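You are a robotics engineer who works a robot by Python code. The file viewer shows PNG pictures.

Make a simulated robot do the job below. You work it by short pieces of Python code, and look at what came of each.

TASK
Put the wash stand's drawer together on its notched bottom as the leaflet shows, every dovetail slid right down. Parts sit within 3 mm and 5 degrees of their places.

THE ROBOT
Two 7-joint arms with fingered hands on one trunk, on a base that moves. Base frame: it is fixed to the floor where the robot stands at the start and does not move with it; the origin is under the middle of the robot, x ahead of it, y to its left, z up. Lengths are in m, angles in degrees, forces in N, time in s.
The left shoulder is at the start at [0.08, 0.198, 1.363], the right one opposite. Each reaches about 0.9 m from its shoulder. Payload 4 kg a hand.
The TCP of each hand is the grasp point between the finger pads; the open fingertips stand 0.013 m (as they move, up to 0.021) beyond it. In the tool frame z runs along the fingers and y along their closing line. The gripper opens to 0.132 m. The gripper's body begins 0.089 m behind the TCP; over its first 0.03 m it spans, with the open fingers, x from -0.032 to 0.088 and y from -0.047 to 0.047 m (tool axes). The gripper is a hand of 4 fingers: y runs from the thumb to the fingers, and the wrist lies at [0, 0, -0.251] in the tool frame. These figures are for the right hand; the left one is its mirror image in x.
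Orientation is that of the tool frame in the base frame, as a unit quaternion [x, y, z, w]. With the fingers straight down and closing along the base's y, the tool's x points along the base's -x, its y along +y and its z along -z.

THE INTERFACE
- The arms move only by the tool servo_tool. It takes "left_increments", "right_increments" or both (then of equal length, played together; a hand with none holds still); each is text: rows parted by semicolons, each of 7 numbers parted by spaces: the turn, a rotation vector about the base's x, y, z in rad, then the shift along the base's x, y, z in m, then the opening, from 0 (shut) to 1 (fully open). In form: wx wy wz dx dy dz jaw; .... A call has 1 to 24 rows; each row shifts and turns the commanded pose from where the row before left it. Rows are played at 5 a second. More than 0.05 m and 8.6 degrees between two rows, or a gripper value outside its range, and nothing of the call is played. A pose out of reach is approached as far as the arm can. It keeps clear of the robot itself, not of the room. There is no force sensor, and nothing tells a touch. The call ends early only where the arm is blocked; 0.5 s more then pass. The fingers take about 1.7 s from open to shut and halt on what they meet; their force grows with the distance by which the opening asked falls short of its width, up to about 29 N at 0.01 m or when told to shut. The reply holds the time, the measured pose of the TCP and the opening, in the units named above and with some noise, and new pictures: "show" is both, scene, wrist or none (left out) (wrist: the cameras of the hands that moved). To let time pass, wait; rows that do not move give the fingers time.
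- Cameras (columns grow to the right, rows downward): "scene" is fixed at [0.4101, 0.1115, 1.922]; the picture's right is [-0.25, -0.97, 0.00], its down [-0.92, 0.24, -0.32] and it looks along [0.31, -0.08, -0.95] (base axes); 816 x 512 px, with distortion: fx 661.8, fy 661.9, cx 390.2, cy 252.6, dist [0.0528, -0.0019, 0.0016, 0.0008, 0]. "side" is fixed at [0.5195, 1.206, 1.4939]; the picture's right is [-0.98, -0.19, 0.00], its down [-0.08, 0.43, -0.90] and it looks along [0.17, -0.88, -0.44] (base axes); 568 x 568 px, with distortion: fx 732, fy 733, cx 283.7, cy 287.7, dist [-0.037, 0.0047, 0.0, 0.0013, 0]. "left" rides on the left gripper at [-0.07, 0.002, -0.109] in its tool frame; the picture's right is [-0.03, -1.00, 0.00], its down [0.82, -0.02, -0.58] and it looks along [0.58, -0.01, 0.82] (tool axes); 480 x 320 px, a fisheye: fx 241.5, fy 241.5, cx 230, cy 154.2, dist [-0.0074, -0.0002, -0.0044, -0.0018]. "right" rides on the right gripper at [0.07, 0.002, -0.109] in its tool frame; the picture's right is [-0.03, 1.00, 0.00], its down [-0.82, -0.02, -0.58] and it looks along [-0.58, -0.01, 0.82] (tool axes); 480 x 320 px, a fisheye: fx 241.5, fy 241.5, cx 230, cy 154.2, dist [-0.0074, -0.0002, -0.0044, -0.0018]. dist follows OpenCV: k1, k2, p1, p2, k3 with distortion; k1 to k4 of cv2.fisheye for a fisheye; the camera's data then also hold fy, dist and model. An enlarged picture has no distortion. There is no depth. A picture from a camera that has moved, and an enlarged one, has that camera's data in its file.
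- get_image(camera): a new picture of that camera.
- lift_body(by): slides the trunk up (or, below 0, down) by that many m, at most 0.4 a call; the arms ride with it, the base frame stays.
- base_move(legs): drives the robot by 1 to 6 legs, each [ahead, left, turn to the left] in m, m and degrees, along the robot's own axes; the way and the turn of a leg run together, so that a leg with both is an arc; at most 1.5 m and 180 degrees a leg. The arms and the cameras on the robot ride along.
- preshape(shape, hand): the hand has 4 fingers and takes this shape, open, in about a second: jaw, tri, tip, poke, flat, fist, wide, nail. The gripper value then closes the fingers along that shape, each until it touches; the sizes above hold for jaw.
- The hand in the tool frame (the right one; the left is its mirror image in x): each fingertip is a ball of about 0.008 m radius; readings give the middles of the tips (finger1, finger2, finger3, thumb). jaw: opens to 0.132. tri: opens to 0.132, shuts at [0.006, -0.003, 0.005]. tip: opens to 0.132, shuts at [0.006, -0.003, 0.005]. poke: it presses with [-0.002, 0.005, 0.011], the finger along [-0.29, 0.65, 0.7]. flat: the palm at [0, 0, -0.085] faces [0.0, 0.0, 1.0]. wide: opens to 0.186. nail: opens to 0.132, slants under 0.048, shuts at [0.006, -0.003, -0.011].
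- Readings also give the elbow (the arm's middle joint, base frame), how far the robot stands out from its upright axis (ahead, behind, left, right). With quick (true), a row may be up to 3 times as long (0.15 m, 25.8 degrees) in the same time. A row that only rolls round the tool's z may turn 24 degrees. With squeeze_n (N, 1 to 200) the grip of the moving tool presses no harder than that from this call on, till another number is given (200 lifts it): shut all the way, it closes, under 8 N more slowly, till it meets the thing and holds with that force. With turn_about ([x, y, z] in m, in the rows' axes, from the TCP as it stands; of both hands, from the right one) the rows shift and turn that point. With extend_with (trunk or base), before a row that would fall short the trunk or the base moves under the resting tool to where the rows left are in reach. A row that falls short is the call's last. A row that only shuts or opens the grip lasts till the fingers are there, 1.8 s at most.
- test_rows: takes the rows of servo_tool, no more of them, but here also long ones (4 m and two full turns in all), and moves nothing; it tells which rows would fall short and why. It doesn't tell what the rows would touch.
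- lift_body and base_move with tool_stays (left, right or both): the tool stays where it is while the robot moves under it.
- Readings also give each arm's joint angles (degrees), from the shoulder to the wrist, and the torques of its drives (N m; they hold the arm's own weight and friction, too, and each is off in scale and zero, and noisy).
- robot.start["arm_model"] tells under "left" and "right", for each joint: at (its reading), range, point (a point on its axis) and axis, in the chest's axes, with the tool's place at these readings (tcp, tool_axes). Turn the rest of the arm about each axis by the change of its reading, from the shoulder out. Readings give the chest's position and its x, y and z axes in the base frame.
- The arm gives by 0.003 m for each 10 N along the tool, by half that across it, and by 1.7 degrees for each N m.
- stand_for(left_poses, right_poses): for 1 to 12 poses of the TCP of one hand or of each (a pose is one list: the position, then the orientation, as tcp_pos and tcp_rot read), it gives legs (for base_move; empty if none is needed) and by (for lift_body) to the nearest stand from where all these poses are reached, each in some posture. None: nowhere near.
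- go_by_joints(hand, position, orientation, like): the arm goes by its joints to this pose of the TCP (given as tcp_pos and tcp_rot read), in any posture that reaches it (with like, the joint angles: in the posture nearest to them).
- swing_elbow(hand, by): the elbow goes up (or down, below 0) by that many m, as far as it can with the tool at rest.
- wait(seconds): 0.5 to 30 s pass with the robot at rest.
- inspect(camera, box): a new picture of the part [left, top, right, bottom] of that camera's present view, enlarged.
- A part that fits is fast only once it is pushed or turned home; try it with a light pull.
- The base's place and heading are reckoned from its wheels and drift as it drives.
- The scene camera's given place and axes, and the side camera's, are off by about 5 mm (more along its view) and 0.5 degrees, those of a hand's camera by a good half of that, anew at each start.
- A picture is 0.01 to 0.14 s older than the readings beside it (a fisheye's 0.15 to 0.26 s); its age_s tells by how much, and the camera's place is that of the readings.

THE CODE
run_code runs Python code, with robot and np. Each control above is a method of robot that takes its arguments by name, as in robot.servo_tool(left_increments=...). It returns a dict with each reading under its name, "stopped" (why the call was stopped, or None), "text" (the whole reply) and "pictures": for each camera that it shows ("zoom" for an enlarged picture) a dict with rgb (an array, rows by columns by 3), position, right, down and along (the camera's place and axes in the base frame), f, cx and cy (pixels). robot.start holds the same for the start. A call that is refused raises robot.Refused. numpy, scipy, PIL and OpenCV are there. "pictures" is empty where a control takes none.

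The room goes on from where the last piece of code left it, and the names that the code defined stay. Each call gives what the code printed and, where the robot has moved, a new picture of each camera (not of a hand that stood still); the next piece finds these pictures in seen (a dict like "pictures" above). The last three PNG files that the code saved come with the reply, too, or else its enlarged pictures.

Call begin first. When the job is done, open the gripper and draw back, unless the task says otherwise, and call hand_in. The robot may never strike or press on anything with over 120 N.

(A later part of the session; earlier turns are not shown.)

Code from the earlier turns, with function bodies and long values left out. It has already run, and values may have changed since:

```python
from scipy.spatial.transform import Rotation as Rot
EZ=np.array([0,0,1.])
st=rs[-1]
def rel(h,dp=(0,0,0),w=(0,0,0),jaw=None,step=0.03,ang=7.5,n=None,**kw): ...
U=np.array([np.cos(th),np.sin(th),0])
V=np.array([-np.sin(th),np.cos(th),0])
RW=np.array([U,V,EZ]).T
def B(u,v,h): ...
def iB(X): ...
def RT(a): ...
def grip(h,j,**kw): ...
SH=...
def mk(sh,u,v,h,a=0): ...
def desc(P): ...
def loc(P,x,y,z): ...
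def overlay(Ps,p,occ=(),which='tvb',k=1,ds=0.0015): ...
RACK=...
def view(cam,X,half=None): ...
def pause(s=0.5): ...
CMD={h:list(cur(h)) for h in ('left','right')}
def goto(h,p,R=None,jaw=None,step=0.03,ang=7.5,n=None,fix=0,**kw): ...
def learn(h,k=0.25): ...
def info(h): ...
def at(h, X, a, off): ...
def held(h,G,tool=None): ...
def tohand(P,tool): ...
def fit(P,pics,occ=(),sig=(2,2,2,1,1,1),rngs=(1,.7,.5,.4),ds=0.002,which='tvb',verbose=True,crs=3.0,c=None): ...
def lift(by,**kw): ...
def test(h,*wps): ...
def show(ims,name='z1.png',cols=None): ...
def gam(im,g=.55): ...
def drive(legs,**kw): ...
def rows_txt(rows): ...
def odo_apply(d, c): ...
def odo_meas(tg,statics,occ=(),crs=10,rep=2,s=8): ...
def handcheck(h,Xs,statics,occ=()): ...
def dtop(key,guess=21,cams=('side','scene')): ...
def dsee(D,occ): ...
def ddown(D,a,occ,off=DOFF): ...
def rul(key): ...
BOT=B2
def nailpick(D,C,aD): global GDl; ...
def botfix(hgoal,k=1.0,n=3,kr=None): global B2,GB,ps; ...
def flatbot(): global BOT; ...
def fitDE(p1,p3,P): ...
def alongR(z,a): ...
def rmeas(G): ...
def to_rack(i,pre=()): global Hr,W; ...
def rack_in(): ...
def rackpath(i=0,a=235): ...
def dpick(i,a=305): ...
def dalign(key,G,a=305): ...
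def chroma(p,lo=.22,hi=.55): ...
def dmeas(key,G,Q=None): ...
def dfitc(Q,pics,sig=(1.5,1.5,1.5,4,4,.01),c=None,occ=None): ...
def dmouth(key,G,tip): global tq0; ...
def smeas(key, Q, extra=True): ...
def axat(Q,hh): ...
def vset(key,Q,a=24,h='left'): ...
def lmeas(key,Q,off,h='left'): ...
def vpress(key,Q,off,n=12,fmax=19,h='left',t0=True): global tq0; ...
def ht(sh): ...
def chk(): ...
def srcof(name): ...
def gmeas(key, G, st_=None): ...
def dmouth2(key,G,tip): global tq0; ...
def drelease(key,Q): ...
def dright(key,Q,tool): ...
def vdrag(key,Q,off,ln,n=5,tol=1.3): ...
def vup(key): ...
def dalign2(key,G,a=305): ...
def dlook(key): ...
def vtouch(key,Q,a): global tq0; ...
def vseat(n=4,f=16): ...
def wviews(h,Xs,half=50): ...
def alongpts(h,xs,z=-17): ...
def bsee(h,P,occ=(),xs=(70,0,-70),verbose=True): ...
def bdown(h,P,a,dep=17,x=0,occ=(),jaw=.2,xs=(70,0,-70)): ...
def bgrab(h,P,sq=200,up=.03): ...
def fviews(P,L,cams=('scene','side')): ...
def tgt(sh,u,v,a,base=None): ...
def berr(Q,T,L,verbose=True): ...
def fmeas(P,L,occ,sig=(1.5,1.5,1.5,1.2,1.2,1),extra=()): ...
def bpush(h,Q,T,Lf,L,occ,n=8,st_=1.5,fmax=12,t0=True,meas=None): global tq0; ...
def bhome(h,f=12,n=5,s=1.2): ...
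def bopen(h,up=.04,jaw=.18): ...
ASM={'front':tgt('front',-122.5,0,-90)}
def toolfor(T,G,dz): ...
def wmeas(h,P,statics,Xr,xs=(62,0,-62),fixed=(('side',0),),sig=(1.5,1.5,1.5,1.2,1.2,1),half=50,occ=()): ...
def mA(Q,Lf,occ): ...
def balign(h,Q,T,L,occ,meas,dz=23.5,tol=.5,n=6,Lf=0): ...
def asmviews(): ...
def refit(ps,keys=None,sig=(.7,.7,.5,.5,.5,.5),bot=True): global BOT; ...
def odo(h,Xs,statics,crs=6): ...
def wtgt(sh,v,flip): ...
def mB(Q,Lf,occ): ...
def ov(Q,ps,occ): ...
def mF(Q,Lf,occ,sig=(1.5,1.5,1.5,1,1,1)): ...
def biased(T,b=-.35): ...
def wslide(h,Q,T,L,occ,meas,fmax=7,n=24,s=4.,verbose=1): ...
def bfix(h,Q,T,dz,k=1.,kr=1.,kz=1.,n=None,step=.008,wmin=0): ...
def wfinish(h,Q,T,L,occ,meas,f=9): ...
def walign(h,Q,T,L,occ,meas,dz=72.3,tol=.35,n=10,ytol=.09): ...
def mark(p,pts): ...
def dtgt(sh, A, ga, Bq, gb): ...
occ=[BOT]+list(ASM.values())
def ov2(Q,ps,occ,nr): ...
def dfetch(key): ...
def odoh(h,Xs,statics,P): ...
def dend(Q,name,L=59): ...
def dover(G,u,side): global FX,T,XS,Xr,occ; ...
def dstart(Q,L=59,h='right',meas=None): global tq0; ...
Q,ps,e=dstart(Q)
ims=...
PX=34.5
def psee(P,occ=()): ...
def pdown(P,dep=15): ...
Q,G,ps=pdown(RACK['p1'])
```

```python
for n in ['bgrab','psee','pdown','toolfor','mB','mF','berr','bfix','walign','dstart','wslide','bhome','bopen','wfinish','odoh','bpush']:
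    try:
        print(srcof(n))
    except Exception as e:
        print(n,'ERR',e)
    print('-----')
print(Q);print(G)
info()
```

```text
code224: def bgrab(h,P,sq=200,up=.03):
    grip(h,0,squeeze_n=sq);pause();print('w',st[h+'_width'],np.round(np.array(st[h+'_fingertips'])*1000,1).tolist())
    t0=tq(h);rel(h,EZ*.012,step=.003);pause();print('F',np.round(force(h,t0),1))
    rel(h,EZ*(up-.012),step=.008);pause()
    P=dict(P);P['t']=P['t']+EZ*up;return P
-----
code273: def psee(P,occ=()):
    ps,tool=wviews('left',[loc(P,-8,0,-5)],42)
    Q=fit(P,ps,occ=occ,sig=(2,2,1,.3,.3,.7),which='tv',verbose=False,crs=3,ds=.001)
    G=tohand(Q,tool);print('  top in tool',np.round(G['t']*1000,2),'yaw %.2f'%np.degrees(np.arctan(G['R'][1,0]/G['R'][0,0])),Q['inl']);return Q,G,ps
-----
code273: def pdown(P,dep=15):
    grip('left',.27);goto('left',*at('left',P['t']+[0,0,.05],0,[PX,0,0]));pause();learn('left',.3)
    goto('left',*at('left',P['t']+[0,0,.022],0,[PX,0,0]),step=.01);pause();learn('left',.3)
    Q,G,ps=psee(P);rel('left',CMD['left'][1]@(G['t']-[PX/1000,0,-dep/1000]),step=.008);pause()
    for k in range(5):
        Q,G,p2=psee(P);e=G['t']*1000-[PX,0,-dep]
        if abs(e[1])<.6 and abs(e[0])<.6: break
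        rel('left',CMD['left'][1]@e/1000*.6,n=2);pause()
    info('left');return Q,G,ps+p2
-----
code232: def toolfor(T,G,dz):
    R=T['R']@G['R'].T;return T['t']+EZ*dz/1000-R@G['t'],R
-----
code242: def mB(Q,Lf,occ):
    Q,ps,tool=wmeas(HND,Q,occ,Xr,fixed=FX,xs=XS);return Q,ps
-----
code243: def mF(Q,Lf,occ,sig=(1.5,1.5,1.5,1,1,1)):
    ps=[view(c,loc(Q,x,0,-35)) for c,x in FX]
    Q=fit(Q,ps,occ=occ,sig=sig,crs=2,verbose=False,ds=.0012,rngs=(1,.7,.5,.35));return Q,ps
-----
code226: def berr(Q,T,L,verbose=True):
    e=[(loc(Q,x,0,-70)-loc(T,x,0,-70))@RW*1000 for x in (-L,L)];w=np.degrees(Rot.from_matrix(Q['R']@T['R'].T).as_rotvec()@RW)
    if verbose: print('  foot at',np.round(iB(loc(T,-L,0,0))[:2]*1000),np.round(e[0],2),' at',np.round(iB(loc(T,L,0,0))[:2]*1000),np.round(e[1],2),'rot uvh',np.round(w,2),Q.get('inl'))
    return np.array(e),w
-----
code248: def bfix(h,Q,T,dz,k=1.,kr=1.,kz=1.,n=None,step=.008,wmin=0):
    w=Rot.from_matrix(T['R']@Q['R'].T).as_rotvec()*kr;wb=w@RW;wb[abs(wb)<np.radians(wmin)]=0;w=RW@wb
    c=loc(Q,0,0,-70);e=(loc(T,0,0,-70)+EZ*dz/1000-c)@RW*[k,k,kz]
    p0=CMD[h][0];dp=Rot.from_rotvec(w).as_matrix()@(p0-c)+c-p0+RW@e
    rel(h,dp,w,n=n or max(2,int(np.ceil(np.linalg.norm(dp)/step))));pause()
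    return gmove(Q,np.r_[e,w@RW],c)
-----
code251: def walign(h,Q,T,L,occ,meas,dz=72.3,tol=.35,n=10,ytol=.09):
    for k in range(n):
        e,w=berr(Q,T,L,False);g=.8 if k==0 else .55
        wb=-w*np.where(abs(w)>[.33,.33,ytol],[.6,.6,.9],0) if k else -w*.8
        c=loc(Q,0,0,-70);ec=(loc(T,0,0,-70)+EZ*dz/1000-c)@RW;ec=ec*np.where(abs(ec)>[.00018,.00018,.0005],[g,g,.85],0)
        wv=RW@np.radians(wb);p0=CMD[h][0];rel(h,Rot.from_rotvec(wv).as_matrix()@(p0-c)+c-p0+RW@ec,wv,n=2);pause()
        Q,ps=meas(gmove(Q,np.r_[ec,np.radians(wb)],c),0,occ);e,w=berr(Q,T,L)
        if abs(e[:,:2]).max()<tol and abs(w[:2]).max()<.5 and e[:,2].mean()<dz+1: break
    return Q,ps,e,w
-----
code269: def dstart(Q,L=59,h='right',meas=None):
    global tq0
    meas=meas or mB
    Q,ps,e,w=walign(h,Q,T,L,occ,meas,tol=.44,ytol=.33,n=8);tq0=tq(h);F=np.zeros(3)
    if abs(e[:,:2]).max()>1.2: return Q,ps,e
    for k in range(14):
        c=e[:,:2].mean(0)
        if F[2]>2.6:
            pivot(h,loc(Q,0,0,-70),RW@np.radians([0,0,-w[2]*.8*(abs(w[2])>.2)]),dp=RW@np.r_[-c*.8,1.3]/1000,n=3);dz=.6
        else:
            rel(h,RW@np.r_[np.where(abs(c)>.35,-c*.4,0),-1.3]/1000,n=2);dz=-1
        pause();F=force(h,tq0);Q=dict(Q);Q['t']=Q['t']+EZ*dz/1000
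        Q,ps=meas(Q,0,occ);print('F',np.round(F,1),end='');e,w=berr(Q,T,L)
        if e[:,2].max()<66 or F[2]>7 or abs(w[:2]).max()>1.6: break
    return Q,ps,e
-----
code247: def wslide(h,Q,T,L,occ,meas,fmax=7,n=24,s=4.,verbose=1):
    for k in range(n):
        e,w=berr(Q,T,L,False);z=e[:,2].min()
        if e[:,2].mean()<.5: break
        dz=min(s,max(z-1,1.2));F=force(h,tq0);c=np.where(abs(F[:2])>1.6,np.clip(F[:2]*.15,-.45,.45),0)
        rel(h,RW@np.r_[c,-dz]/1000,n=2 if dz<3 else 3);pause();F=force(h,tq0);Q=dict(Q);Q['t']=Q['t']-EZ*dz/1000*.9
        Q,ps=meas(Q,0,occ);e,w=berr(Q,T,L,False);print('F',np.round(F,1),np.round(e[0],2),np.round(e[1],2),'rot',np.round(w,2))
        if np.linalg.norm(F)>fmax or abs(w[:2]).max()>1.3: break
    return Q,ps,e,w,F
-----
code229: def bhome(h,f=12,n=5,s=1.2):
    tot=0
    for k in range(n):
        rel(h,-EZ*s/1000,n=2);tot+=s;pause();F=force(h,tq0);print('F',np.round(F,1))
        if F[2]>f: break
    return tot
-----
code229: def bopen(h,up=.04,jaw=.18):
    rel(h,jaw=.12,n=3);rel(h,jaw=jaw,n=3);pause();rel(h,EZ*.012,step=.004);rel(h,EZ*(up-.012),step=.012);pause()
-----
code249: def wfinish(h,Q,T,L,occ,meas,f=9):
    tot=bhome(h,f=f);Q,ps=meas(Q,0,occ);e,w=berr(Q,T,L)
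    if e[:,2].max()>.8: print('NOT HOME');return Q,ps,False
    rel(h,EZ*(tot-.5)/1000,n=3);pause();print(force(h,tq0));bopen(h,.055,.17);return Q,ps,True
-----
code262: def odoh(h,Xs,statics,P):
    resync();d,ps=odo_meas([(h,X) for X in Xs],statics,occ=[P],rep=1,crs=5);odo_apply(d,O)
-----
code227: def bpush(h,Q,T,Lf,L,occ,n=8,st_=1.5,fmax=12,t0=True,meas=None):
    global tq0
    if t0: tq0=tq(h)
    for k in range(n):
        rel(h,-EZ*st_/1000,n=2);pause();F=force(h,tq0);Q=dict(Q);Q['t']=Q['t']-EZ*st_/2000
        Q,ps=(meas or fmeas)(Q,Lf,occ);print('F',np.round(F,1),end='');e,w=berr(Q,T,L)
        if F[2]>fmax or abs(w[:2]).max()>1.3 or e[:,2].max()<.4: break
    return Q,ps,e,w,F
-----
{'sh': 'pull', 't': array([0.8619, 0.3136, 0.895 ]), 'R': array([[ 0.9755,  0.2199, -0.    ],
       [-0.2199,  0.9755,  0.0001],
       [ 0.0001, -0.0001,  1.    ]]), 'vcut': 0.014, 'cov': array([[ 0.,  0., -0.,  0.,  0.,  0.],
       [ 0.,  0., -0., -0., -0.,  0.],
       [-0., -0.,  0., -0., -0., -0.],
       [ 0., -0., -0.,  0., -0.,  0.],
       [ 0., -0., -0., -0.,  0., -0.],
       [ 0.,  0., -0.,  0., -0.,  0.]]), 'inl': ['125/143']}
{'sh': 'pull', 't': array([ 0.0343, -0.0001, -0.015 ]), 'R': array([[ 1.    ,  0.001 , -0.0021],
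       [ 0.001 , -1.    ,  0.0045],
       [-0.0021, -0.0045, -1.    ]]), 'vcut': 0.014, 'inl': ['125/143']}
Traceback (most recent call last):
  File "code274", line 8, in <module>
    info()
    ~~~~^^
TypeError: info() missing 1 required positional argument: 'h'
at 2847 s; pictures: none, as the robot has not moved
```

```python
for n in ['info','wviews','wmeas','view','show','ov','ov2','overlay','at','goto','rel','mk','loc','odo','drive','lift','force','tq','pause','learn','tohand','held','fit']:
    try:
        print(srcof(n))
    except Exception as e:
        print(n,'ERR',e)
    print('-----')
info('left')
r=robot.get_image(camera='left');
from PIL import Image
Image.fromarray(r['pictures']['left']['rgb']).save('l.png')
r=robot.get_image(camera='side');Image.fromarray(r['pictures']['side']['rgb']).save('s.png')
r=robot.get_image(camera='scene');Image.fromarray(r['pictures']['scene']['rgb']).save('c.png')
```

```text
code31: def info(h):
    p,R=cur(h);z=R[:,2];e=err(h)
    print(h,'uvh',np.round(iB(p)*1000,1),'yaw %.2f'%yaw(h),'lean %.2f %.2f'%(np.degrees(z@U),np.degrees(z@V)),'err',np.round(e[0],1),np.round(e[1],2),'w',st[h+'_width'],'q',st[h+'_joint angles'],'chest',st['chest position'][2])
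-----
code223: def wviews(h,Xs,half=50):
    ps=[view(h,X,half) for X in Xs]
    ts=[toolof(p,h) for p in ps];tp=np.mean([t for t,R in ts],0);R=Rot.from_matrix([R for t,R in ts]).mean().as_matrix()
    return [setcam(p,h,tp,R) for p in ps],(tp,R)
-----
code232: def wmeas(h,P,statics,Xr,xs=(62,0,-62),fixed=(('side',0),),sig=(1.5,1.5,1.5,1.2,1.2,1),half=50,occ=()):
    tp,R=cur(h);zt=((P['t']-tp)@R)[2]*1000;nr=len(Xr)
    ps,tool=wviews(h,list(Xr)+alongpts(h,xs,zt),half)
    d,cov,inl=gfit(statics,ps,tool[0]-.1*tool[1][:,2],occ=[P]+list(occ),sig=(1.2,1.2,1,.25,.25,.25),rngs=(1.5,1,.6,.4),which='t',ds=.0015,crs=2.5)
    ps=[recam(p,d,tool[0]-.1*tool[1][:,2]) for p in ps];tool=toolof(ps[0],h)
    pf=[view(c,loc(P,x,0,-35)) for c,x in fixed]
    Q=fit(P,ps[nr:]+pf,occ=list(statics)+list(occ),sig=sig,crs=2.5,verbose=False,ds=.0015);Q['reg']=inl
    return Q,ps+pf,tool
-----
code30: def view(cam,X,half=None):
    if cam in ('left','right'): p=hz(cam,X,half or 40,corr(camw(cam),CC[cam]))
    else: p=corr(look(cam,X,half or (68 if cam=='scene' else 47),base=S0c if cam=='scene' else D0c),CC[cam])
    p['caps']=capsules(st,cam);p['cam']=cam;return p
-----
code68: def show(ims,name='z1.png',cols=None):
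    H=max(i.shape[0] for i in ims);Wd=max(i.shape[1] for i in ims);cols=cols or len(ims)
    ims=[np.pad(i,((0,H-i.shape[0]),(0,Wd-i.shape[1]),(0,0))) for i in ims]
    while len(ims)%cols: ims.append(np.zeros_like(ims[0]))
    im=np.vstack([np.hstack(ims[i:i+cols]) for i in range(0,len(ims),cols)]);k=min(1,1900/max(im.shape[:2]))
    if k<1: im=cv2.resize(im,None,fx=k,fy=k,interpolation=cv2.INTER_AREA)
    Image.fromarray(im).save(name)
-----
code242: def ov(Q,ps,occ): return [overlay([Q]+occ[1:],p,occ=occ[:1],which='tvb' if p['cam'] in('side','scene') else 't') for p in ps]
-----
code259: def ov2(Q,ps,occ,nr):
    return [overlay([Q]+occ[1:],p,occ=occ[:1],which='tvb') for p in ps[nr:]]
-----
code26: def overlay(Ps,p,occ=(),which='tvb',k=1,ds=0.0015):
    p=prep(p);im=cv2.resize(p['rgb'],None,fx=k,fy=k,interpolation=cv2.INTER_CUBIC) if k!=1 else p['rgb'].copy()
    for P,col in zip(Ps,[(0,255,255),(255,0,255),(0,255,0),(255,255,0)]*5):
        x,t=samples(P,p,list(occ)+list(Ps),ds,which)
        if len(x):
            for u,v in pin(p,P['t']+x@P['R'].T)[0]: cv2.circle(im,(int(((u+.5)*k-.5)*16),int(((v+.5)*k-.5)*16)),12,col,-1,cv2.LINE_AA,4)
    return im
-----
code32: def at(h,X,a,off):
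    # TCP position so that the tool point off (mm) lies at X
    R=RT(a) if np.isscalar(a) else a;return np.array(X)-R@np.array(off)/1000,R
-----
code31: def goto(h,p,R=None,jaw=None,step=0.03,ang=7.5,n=None,fix=0,**kw):
    p0,R0=CMD[h];R=R0 if R is None else R
    r=rel(h,np.array(p)-p0,Rot.from_matrix(R@R0.T).as_rotvec(),jaw,step,ang,n,**kw)
    if r.get('bad') and not kw.get('ok'): raise Exception('fell short')
    return r
-----
code12: def rel(h,dp=(0,0,0),w=(0,0,0),jaw=None,step=0.03,ang=7.5,n=None,**kw):
    return play(h,mkrows(np.array(dp,float),np.array(w,float),JAW[h],JAW[h] if jaw is None else jaw,step,ang,n),**kw)
-----
code26: def mk(sh,u,v,h,a=0): return dict(sh=sh,t=B(u/1000,v/1000,h/1000),R=RW@Rot.from_euler('z',a,degrees=True).as_matrix())
-----
code26: def loc(P,x,y,z): return P['t']+P['R']@np.array([x,y,z])/1000
-----
code240: def odo(h,Xs,statics,crs=6):
    resync();d,ps=odo_meas([(h,X) for X in Xs],statics,rep=1,crs=crs);odo_apply(d,O);return d
-----
code135: def drive(legs,**kw):
    r=upd(robot.base_move(legs=legs,**kw));resync();print('base',st['robot x, y, heading'],np.round(iB(np.array(st['chest position'])),4),'out',st['stands out']);return r
-----
code54: def lift(by,**kw):
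    z0=st['chest position'][2];upd(robot.lift_body(by=by,**kw));pause();dz=st['chest position'][2]-z0
    for h in CMD:
        if kw.get('tool_stays') not in (h,'both'): CMD[h][0]=CMD[h][0]+[0,0,dz]
        learn(h,.4)
    print('trunk',st['chest position'][2])
-----
code44: def force(h,tq0):
    # force on the hand (u,v,h) in N guessed from the change of the drive torques
    Jv,Jw=jac(h,st[h+'_joint angles']);dt=np.array(st[h+'_joint torques'])-tq0
    return -np.linalg.lstsq(Jv.T,dt,rcond=None)[0]@RW
-----
code44: def tq(h): return np.array(st[h+'_joint torques'])
-----
code30: def pause(s=0.5): return upd(robot.wait(seconds=s))
-----
code31: def learn(h,k=0.25):
    p,R=cur(h);CMD[h][0]=CMD[h][0]+k*(p-CMD[h][0]);CMD[h][1]=Rot.from_rotvec(k*Rot.from_matrix(R@CMD[h][1].T).as_rotvec()).as_matrix()@CMD[h][1]
-----
code36: def tohand(P,tool):
    tp,R=tool;G={k:v for k,v in P.items() if k not in('M','cov')};G['t']=R.T@(P['t']-tp);G['R']=R.T@P['R'];return G
-----
code36: def held(h,G,tool=None):
    tp,R=tool or cur(h);P=dict(G);P['t']=tp+R@G['t'];P['R']=R@G['R'];return P
-----
code43: def fit(P,pics,occ=(),sig=(2,2,2,1,1,1),rngs=(1,.7,.5,.4),ds=0.002,which='tvb',verbose=True,crs=3.0,c=None):
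    c=P['t'] if c is None else c
    d,cov,inl=gfit([P],pics,c,occ,sig,rngs,ds,which,crs);Q=gmove(P,d,c);Q['inl']=inl;Q['cov']=cov;sd=np.sqrt(np.diag(cov));Q.pop('M',None)
    if verbose: print(P['sh'],desc(Q),'| sd',np.round(sd[:3]*1000,2),np.round(np.degrees(sd[3:]),2),'| in',inl)
    return Q
-----
left uvh [ 89.  338.7  49.5] yaw 359.87 lean -0.08 -0.35 err [-0.  -0.4  0.2] [-0.25  0.06 -0.09] w 0.035 q [17.4, 15.7, 24.2, 56.3, 140.1, 118.7, 32.5] chest 1.4046999999999996
at 2847 s; pictures: l.png, s.png, c.png
```

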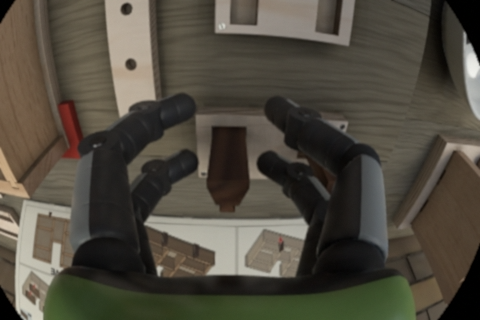

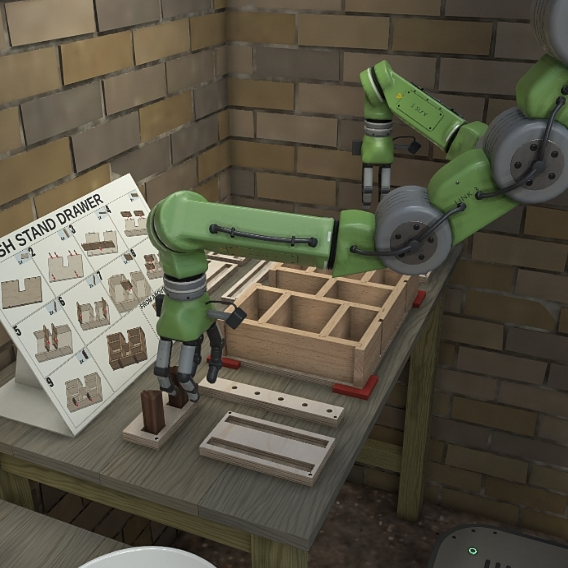

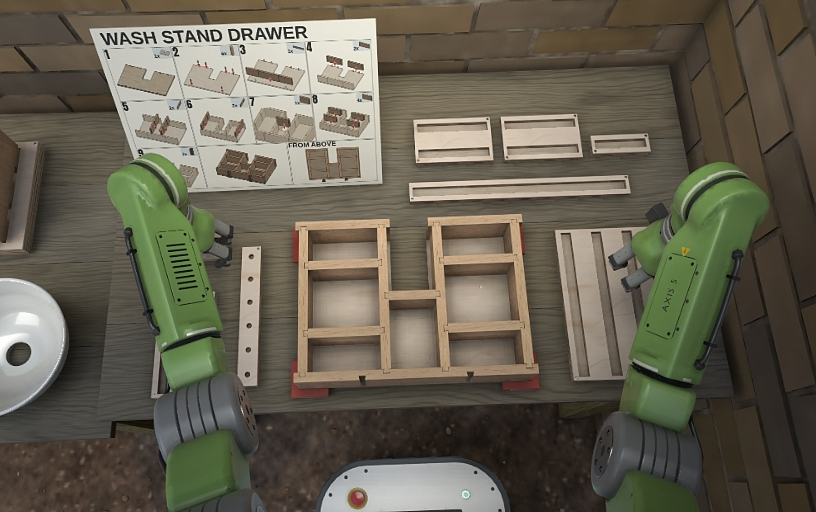

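```python
P=bgrab('left',Q,sq=20,up=.03)
Q,G,ps=psee(P)
pS=view('side',loc(Q,-5,0,-35))
show([overlay([Q],ps[0],which='tv'),overlay([Q],pS,which='tvb')])
print(np.round(Rot.from_matrix(RW.T@Q['R']).as_rotvec(degrees=True),2),desc(Q))
```

```text
w 0.0038 [[-17.5, 7.4, 4.3], [17.8, 18.4, 3.4], [18.1, -15.3, 3.8], [-18.2, -2.9, 4.1]]
F [ 0.3  0.  -0.4]
  top in tool [ 35.83   2.34 -15.94] yaw 0.14 ['84/114']
[ 0.05  0.12 -0.23] top uvh [125.17 337.98  96.47] yaw -0.23 zlean(u,v) 0.12 -0.05
at 2852 s; pictures: scene, left, side, z1.png
```

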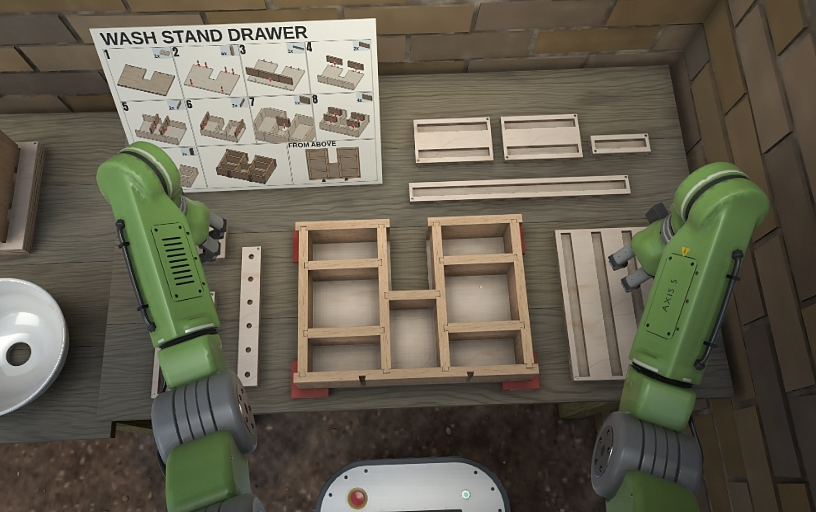

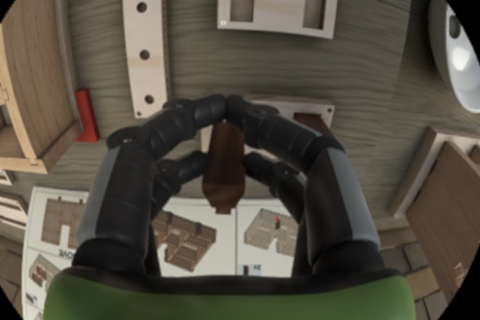

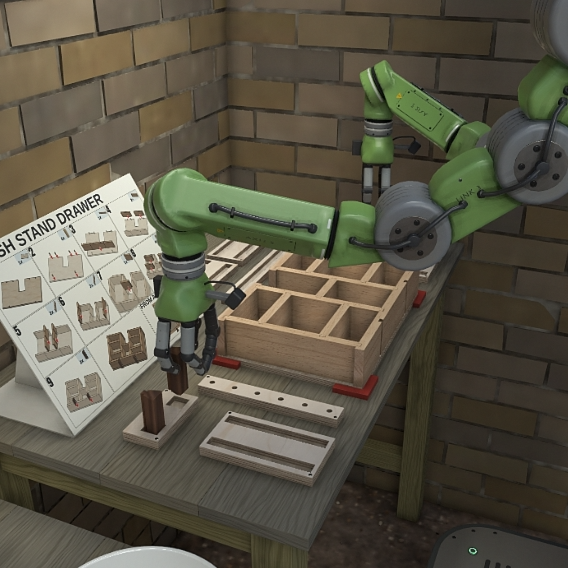

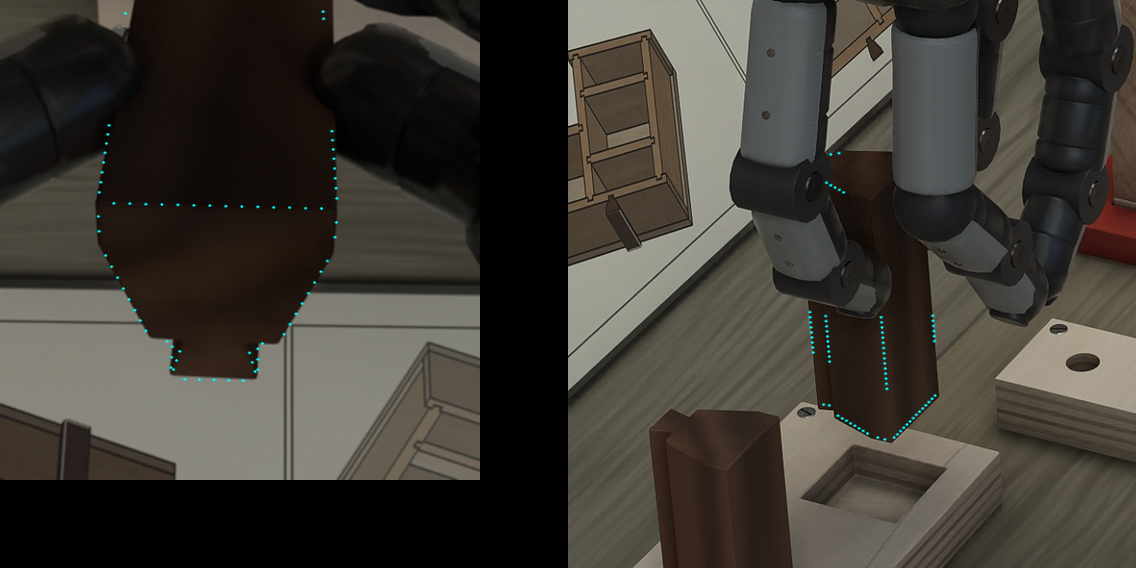

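```python
for k in range(3):
    pause(3)
    ps,tool=wviews('left',[loc(Q,-8,0,-5)],42)
    pS=view('side',loc(Q,-5,0,-35))
    Q=fit(Q,ps+[pS],sig=(2,2,1,1,1,1),verbose=False,crs=3,ds=.001)
    G=tohand(Q,tool);print(np.round(G['t']*1000,2),desc(Q),Q['inl'],np.round(np.array(st['left_fingertips'])*1000,1).tolist())
show([overlay([Q],ps[0],which='tv'),overlay([Q],pS,which='tvb')])
```

```text
[ 35.97   2.37 -15.71] top uvh [125.31 337.95  96.24] yaw -0.15 zlean(u,v) 1.09 -1.34 ['93/105', '93/116'] [[-17.5, 7.4, 4.3], [17.8, 18.6, 4.2], [18.1, -15.3, 3.8], [-18.2, -2.9, 4.1]]
[ 35.88   2.39 -15.84] top uvh [125.22 337.94  96.37] yaw -0.07 zlean(u,v) 1.12 -1.56 ['95/105', '92/116'] [[-17.5, 7.4, 4.3], [17.8, 18.6, 4.2], [18.1, -15.3, 3.8], [-18.2, -2.9, 4.1]]
[ 35.76   2.39 -15.95] top uvh [125.09 337.94  96.48] yaw -0.05 zlean(u,v) 1.08 -1.70 ['96/105', '85/116'] [[-17.5, 7.4, 4.3], [17.8, 18.6, 4.2], [18.1, -15.3, 3.8], [-18.2, -2.9, 4.1]]
at 2861 s; pictures: scene, side, z1.png
```

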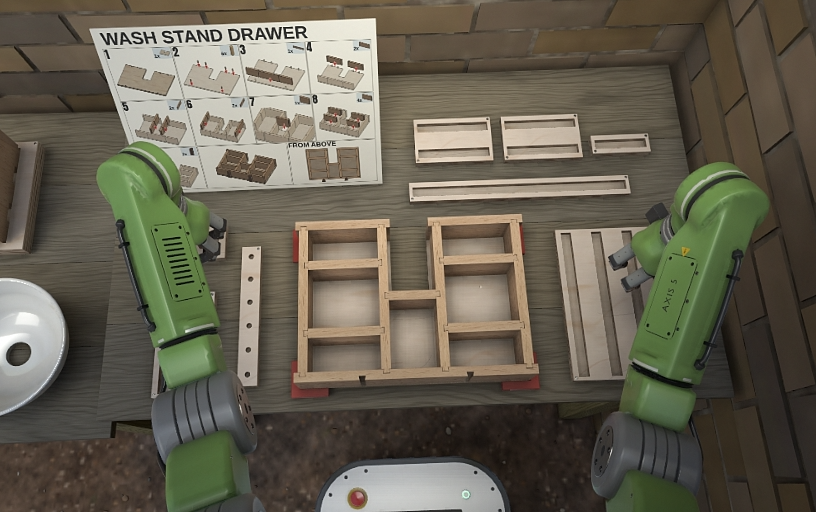

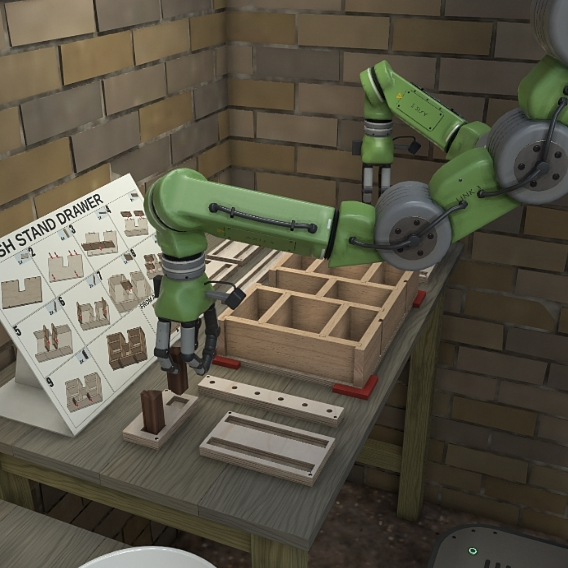

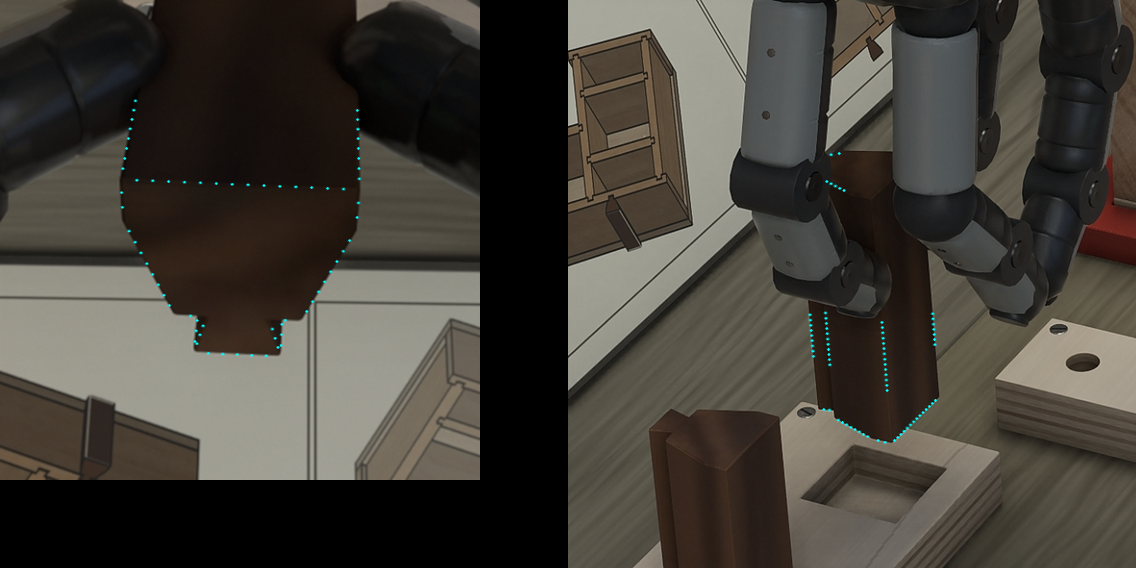

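```python
rel('left',EZ*.07,step=.015);pause();info('left');info('right')
print(np.round(iB(np.array(st['chest position'])),4),st['robot x, y, heading'],st['stands out'])
drive([[-.09,0,0]])
info('left');info('right')
Q=held('left',G);print(desc(Q))
print({k:desc(v) for k,v in ASM.items()})
```

```text
left uvh [ 88.3 340.4 149.3] yaw 359.76 lean 0.02 -0.23 err [-0.7  1.3 -0. ] [-0.12 -0.05 -0.2 ] w 0.0038 q [17.4, 11.3, 40.6, 57.9, 125.2, 141.6, 17.6] chest 1.4046999999999996
right uvh [  13.3 -341.5  123.2] yaw 199.95 lean 0.31 -0.27 err [ 0.  -0.1  0. ] [-0. -0.  0.] w 0.0227 q [19.9, -2.5, 38.5, 76.8, 120.3, 147.2, -9.7] chest 1.4046999999999996
[-0.4561  0.0016  0.574 ] [0.2114, 0.1031, -11.7] [0.603, 0.275, 0.399, 0.407]
base [0.1283, 0.1189, -11.8] [-0.5453  0.001   0.5736] out [0.603, 0.275, 0.399, 0.407]
left uvh [ -3.4 341.6 148.5] yaw 359.98 lean 0.03 -0.34 err [-0.2 -0.1 -0.3] [-0.09 -0.01 -0.  ] w 0.0038 q [17.4, 11.2, 40.6, 58.0, 125.2, 141.6, 17.6] chest 1.4042999999999997
right uvh [ -75.7 -339.4  123.5] yaw 200.18 lean 0.31 -0.27 err [ 0.6  0.3 -0.6] [-0. -0.  0.] w 0.0227 q [19.9, -2.6, 38.5, 76.9, 120.3, 147.2, -9.7] chest 1.4042999999999997
top uvh [ 32.39 339.26 164.47] yaw 0.02 zlean(u,v) 0.92 -1.57
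{'front': 'top uvh [-122.32    0.73   69.71] yaw -89.94 zlean(u,v) 0.32 -0.06', 'bL': 'top uvh [122.48 109.04  70.1 ] yaw -90.07 zlean(u,v) -0.06 0.07', 'bR': 'top uvh [ 122.57 -107.96   70.12] yaw -89.71 zlean(u,v) -0.07 0.03', 'iR': 'top uvh [ -0.22 -44.16  70.09] yaw 0.00 zlean(u,v) 0.01 -0.00', 'iL': 'top uvh [ 0.1  45.54 70.09] yaw 179.89 zlean(u,v) 0.01 0.47', 'oR': 'top uvh [   0.43 -171.64   70.1 ] yaw 0.02 zlean(u,v) 0.02 0.08', 'oL': 'top uvh [ -0.38 172.99  70.1 ] yaw 179.92 zlean(u,v) 0.01 0.19', 'sd': 'top uvh [-0.03  0.69 70.09] yaw -90.07 zlean(u,v) -0.13 -0.16', 'dRB': 'top uvh [  55.16 -108.23   70.1 ] yaw -89.75 zlean(u,v) -0.12 0.04', 'dRF': 'top uvh [ -54.63 -107.92   69.85] yaw -89.75 zlean(u,v) 0.01 0.23', 'dLB': 'top uvh [ 54.94 108.92  70.  ] yaw -89.83 zlean(u,v) -0.18 -0.05', 'dLF': 'top uvh [-54.97 109.25  69.75] yaw -89.90 zlean(u,v) -0.01 0.21'}
at 2867 s; pictures: scene, right, left, side
```

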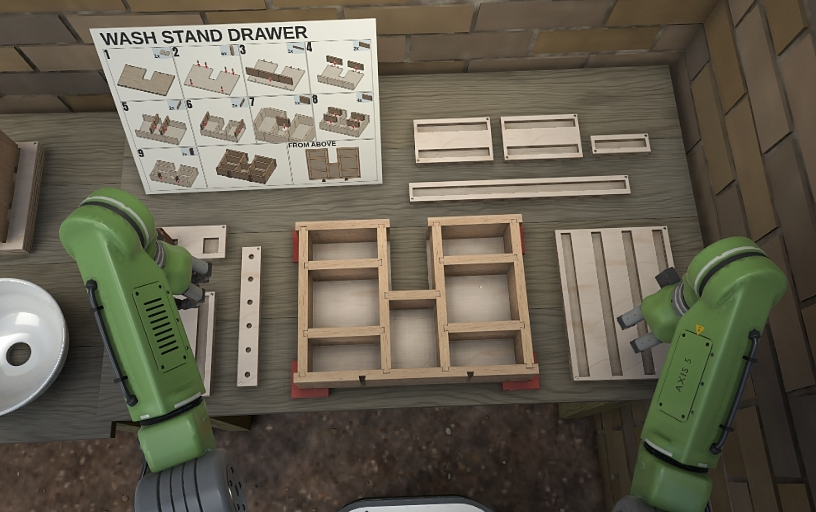

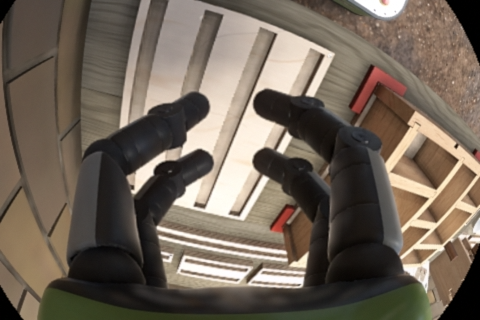

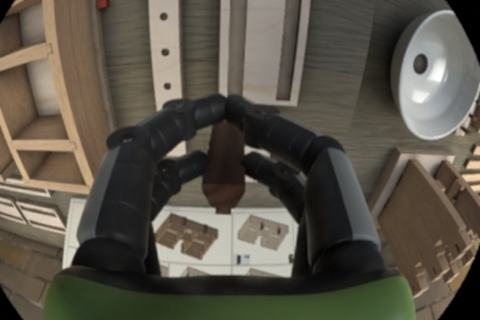

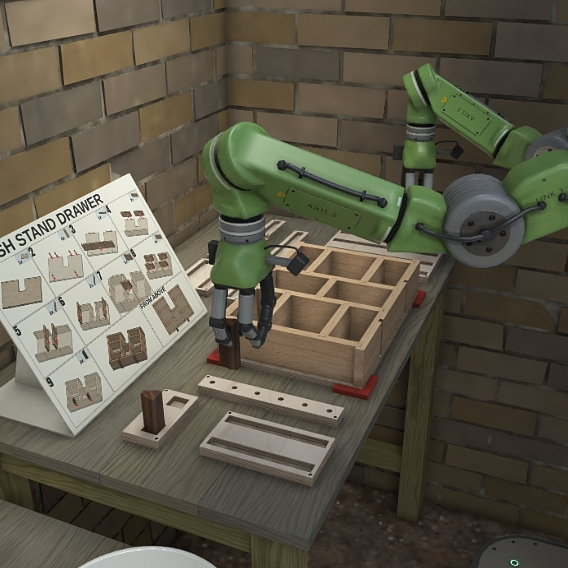

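```python
print(SH['front']); print(SH['pull'])
for n in ['odo_meas','odo_apply','test','alongpts','asmviews','refit','samples','gfit']:
    print(srcof(n));print('---')
Fr=ASM['front']
def ptarget(x):
    Fr=ASM['front'];p=iB(loc(Fr,x,-7.38,0))*1000
    return mk('pull',p[0]-.5,p[1],70,0)
for x in (-82,82): print(desc(ptarget(x)))
```

```text
[[-0.1859 -0.0074]
 [-0.0861 -0.0074]
 [-0.0875 -0.0011]
 [-0.0765 -0.0011]
 [-0.0779 -0.0074]
 [ 0.0779 -0.0074]
 [ 0.0765 -0.0011]
 [ 0.0875 -0.0011]
 [ 0.0861 -0.0074]
 [ 0.1859 -0.0074]
 [ 0.1859  0.0074]
 [ 0.1766  0.0074]
 [ 0.178   0.0011]
 [ 0.167   0.0011]
 [ 0.1684  0.0074]
 [ 0.0491  0.0074]
 [ 0.0505  0.0011]
 [ 0.0395  0.0011]
 [ 0.0409  0.0074]
 [-0.0409  0.0074]
 [-0.0395  0.0011]
 [-0.0505  0.0011]
 [-0.0491  0.0074]
 [-0.1684  0.0074]
 [-0.167   0.0011]
 [-0.178   0.0011]
 [-0.1766  0.0074]
 [-0.1859  0.0074]]
[[-0.0196 -0.0118]
 [-0.014  -0.0118]
 [ 0.     -0.0068]
 [ 0.     -0.0034]
 [ 0.006  -0.0048]
 [ 0.006   0.0048]
 [ 0.      0.0034]
 [ 0.      0.0068]
 [-0.014   0.0118]
 [-0.0196  0.0118]]
code143: def odo_meas(tg,statics,occ=(),crs=10,rep=2,s=8):
    ps=[]
    for k in range(rep):
        for h,X in tg:
            p=view(h,X,50);q=setcam(p,h,*CMD[h]);ps.append(q)
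    d,cov,inl=gfit(statics,ps,O,occ=occ,sig=(s,s,1,.1,.1,.6),which='t',ds=.0015,crs=crs);print('seems moved',np.round(d[:3]*1000,2),np.round(np.degrees(d[3:]),3),inl)
    return d,ps
---
code143: def odo_apply(d,c):
    # the world seemed moved by d about c
    Rw=Rot.from_rotvec(EZ*d[5]).as_matrix().T;dt=RW@np.r_[d[:2],0];f=lambda p:c+Rw@(p-c-dt)
    ODO['t']=f(ODO['t']);ODO['R']=Rw@ODO['R']
    for h in CMD: CMD[h][0]=f(CMD[h][0]);CMD[h][1]=Rw@CMD[h][1]
    pause()
---
code57: def test(h,*wps):
    p0,R0=CMD[h];rows=[]
    for p,R in wps:
        rows.append(list(Rot.from_matrix(R@R0.T).as_rotvec())+list(np.array(p)-p0)+[JAW[h]]);p0,R0=np.array(p),R
    r=robot.test_rows(**{h+'_increments':rows_txt(rows)});t=r['text'].split('\n')[0];print('test',h,np.round(iB(p0)*1000),t);return 'every row' in t
---
code223: def alongpts(h,xs,z=-17):
    sx=1 if h=='right' else -1;tp,R=cur(h);return [tp+R@np.array([sx*x,0,z])/1000 for x in xs]
---
code239: def asmviews():
    return [view('scene',B(u,v,.05)) for u in (-.11,0,.11) for v in (-.115,.115)]+[view('side',B(u,v,.04)) for u in (-.11,0,.11) for v in (-.13,0,.13)]
---
code239: def refit(ps,keys=None,sig=(.7,.7,.5,.5,.5,.5),bot=True):
    global BOT
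    if bot:
        P=fit(BOT,ps,occ=list(ASM.values()),which='t',sig=(1,1,.1,.02,.02,.5),crs=0,verbose=False);BOT=mk('bottom',*iB(P['t'])[:2]*1000,0,np.degrees(np.arctan2(*(P['R'][:,0]@RW)[1::-1])));print('BOT',desc(BOT))
    for k in keys or ASM:
        Q=fit(ASM[k],ps,occ=[BOT]+[ASM[j] for j in ASM if j!=k],sig=sig,crs=0,verbose=False,rngs=(.8,.5,.4,.3));ASM[k]=Q
        n=np.array([[int(x) for x in s.split('/')] for s in Q['inl']]).sum(0);print(k,desc(Q),n)
---
code26: def samples(P,p,occ=(),ds=0.002,which='tvb'):
    C=np.array(p['position']);x,t=edges(P,C,ds,which);X=P['t']+x@P['R'].T
    uv,z=pin(p,X);H,Wd=p['rgb'].shape[:2];k=(z>0.02)&(uv[:,0]>6)&(uv[:,0]<Wd-7)&(uv[:,1]>6)&(uv[:,1]<H-7)
    x,t,X=x[k],t[k],X[k];k=np.ones(len(x),bool)
    if not len(x): return x,t
    if P['sh']!='dowel': k&=~hidden(P,X,C)
    for Q in occ:
        if Q is not P and Q['sh']!='dowel': k&=~hidden(Q,X,C,0.0008)
    for a,b,r in p.get('caps',()): k&=segdist(X,C,a,b)>r
    return x[k],t[k]
---
code43: def gfit(Ps,pics,c,occ=(),sig=(2,2,2,1,1,1),rngs=(1,.7,.5,.4),ds=0.002,which='tvb',crs=3.0):
    sg=np.r_[np.array(sig[:3])/1000,np.radians(sig[3:])];d=np.zeros(6);pics=[prep(p) for p in pics];occ=[Q for Q in occ if not any(Q is P for P in Ps)]
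    for ii,rng in enumerate(rngs):
        Qs=[gmove(P,d,c) for P in Ps];M=[]
        for p in pics:
            S=[(P,Q)+samples(Q,p,occ+Qs,ds if P['sh']!='dowel' else 0.0007,P.get('which',which)) for P,Q in zip(Ps,Qs)];S=[s for s in S if len(s[2])>1]
            if not S: continue
            sh=coarse(p,np.vstack([Q['t']+x@Q['R'].T for P,Q,x,t in S]),np.vstack([t@Q['R'].T for P,Q,x,t in S]),crs/1000) if (ii==0 and crs) else None
            for P,Q,x,t in S:
                m,nv,sc,ok,w=search(Q,p,x,t,rng/1000,shift=sh)
                if ok.any(): M.append((p,P['t']+x[ok]@P['R'].T,m[ok],nv[ok],sc[ok],w[ok],len(x)))
        if not M: return d,np.diag(sg**2),[]
        def rs(d):
            Rw=Rot.from_rotvec(RW@d[3:6]).as_matrix();return [((pin(p,c+RW@d[:3]+(X-c)@Rw.T)[0]-m)*nv).sum(1)/sc*1000 for p,X,m,nv,sc,w,_ in M]
        wv=np.concatenate([m_[5] for m_ in M])
        for cs in ([3,1,.5,.3,.25,.25] if ii==0 else [max(rng*0.25,0.12)]*5):
            r0=np.concatenate(rs(d));J=np.array([(np.concatenate(rs(d+np.eye(6)[k]*1e-5))-r0)/1e-5 for k in range(6)]).T
            w=wv/(1+(r0/cs)**2)/0.3**2;A=J.T@(J*w[:,None])+np.diag(1/sg**2);d=d-np.linalg.solve(A,J.T@(w*r0)+d/sg**2)
    return d,np.linalg.inv(A),['%d/%d'%((abs(r_)<0.2).sum(),m_[6]) for m_,r_ in zip(M,rs(d))]
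---
top uvh [-130.29   82.72   70.  ] yaw 0.00 zlean(u,v) 0.00 0.00
top uvh [-130.11  -81.28   70.  ] yaw 0.00 zlean(u,v) 0.00 0.00
at 2867 s; pictures: none, as the robot has not moved
```

```python
G=dict(G);G['R']=np.diag([1.,-1,-1])   # take it as upright until measured again
TR=ptarget(82);TL=ptarget(-82)
test('left',toolfor(TL,G,95),toolfor(TR,G,95),toolfor(TR,G,0))
test('left',toolfor(TL,G,95),toolfor(TL,G,0))
p,R=toolfor(TL,G,95)
goto('left',p+U*.03+V*.04,R,step=.02);pause();info('left')
Q=held('left',G)
occ=[BOT]+list(ASM.values())
odoh('left',[B(-.09,.18,.07),B(0,.17,.07),B(-.09,.03,.07),B(0,.03,.07)],list(ASM.values()),Q);info('left')
```

```text
test left [-166.  -79.   54.] every row is in reach
test left [-166.   85.   54.] every row is in reach
left uvh [-137.5  124.1  149.2] yaw 359.98 lean 0.00 0.00 err [-1.4 -1.   0.1] [-0.   -0.   -0.02] w 0.0038 q [-12.3, -26.2, 58.9, 81.7, 116.6, 151.9, 39.0] chest 1.4128999999999996
seems moved [-2.13  1.4  -1.1 ] [ 0.032 -0.047 -0.092] ['27/27', '4/8', '49/62', '174/185', '73/89', '114/117', '7/7', '61/79', '125/141', '43/55']
left uvh [-135.3  122.6  149.1] yaw 0.08 lean 0.00 0.00 err [-0.  0.  0.] [ 0.  0. -0.] w 0.0038 q [-12.4, -26.2, 58.9, 81.7, 116.6, 151.9, 39.0] chest 1.4128999999999996
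at 2873 s; pictures: scene, left, side, 7357_zoom.png, 7358_zoom.png, 7359_zoom.png
```

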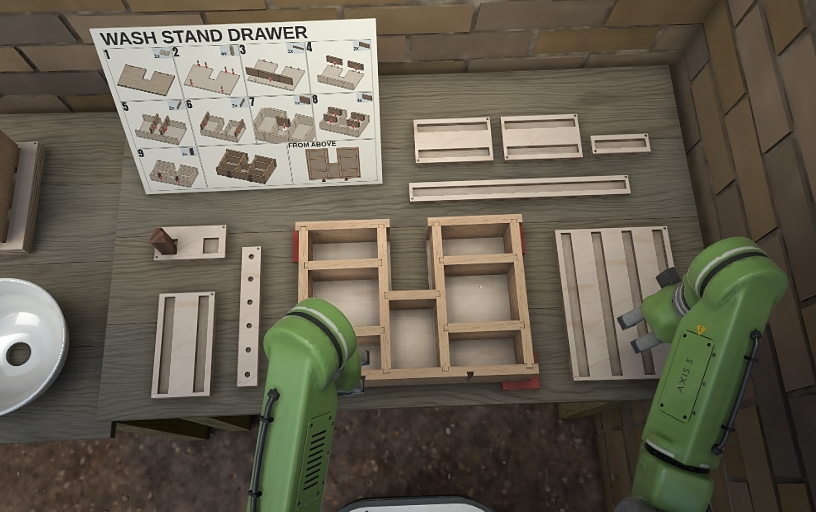

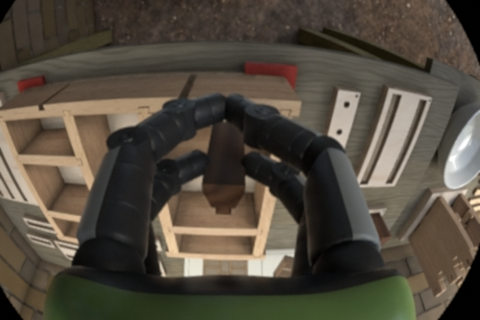

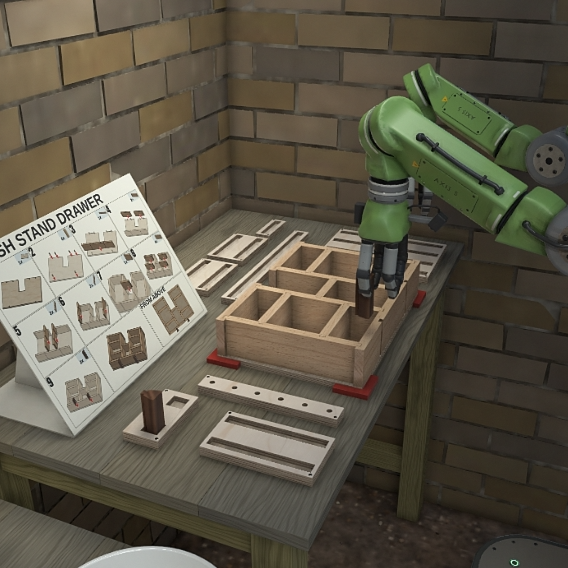

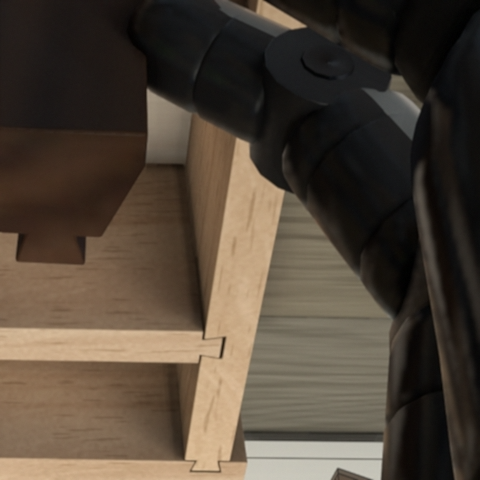

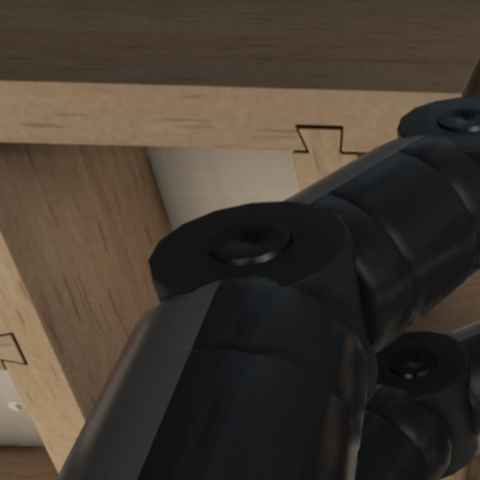

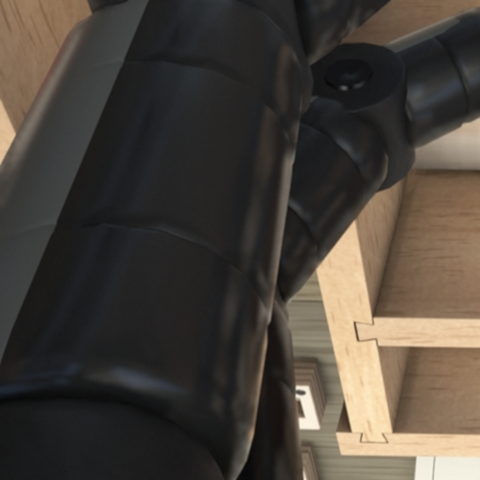

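```python
T=TR
goto('left',*toolfor(T,G,92),step=.02);pause();learn('left',.3)
goto('left',*toolfor(T,G,80),step=.006);pause();learn('left',.3);info('left')
Q=held('left',G)
pS=view('side',loc(Q,0,0,-50));pC=view('scene',loc(Q,0,0,-70))
pw=[view('left',loc(Q,-8,0,-25),50)]
show([overlay([Q]+occ[1:],p,occ=occ[:1],which='tvb') for p in [pS,pC]+pw])
Image.fromarray(pS['rgb']).save('z2.png')
```

```text
left uvh [-165.1  -80.2  132.8] yaw 0.08 lean 0.00 0.00 err [ 0.5 -0.9 -0.9] [0.   0.   0.05] w 0.0038 q [-42.2, -7.2, 45.5, 74.8, 119.3, 148.5, 71.6] chest 1.4069999999999996
at 2878 s; pictures: scene, left, side, z1.png, z2.png
```

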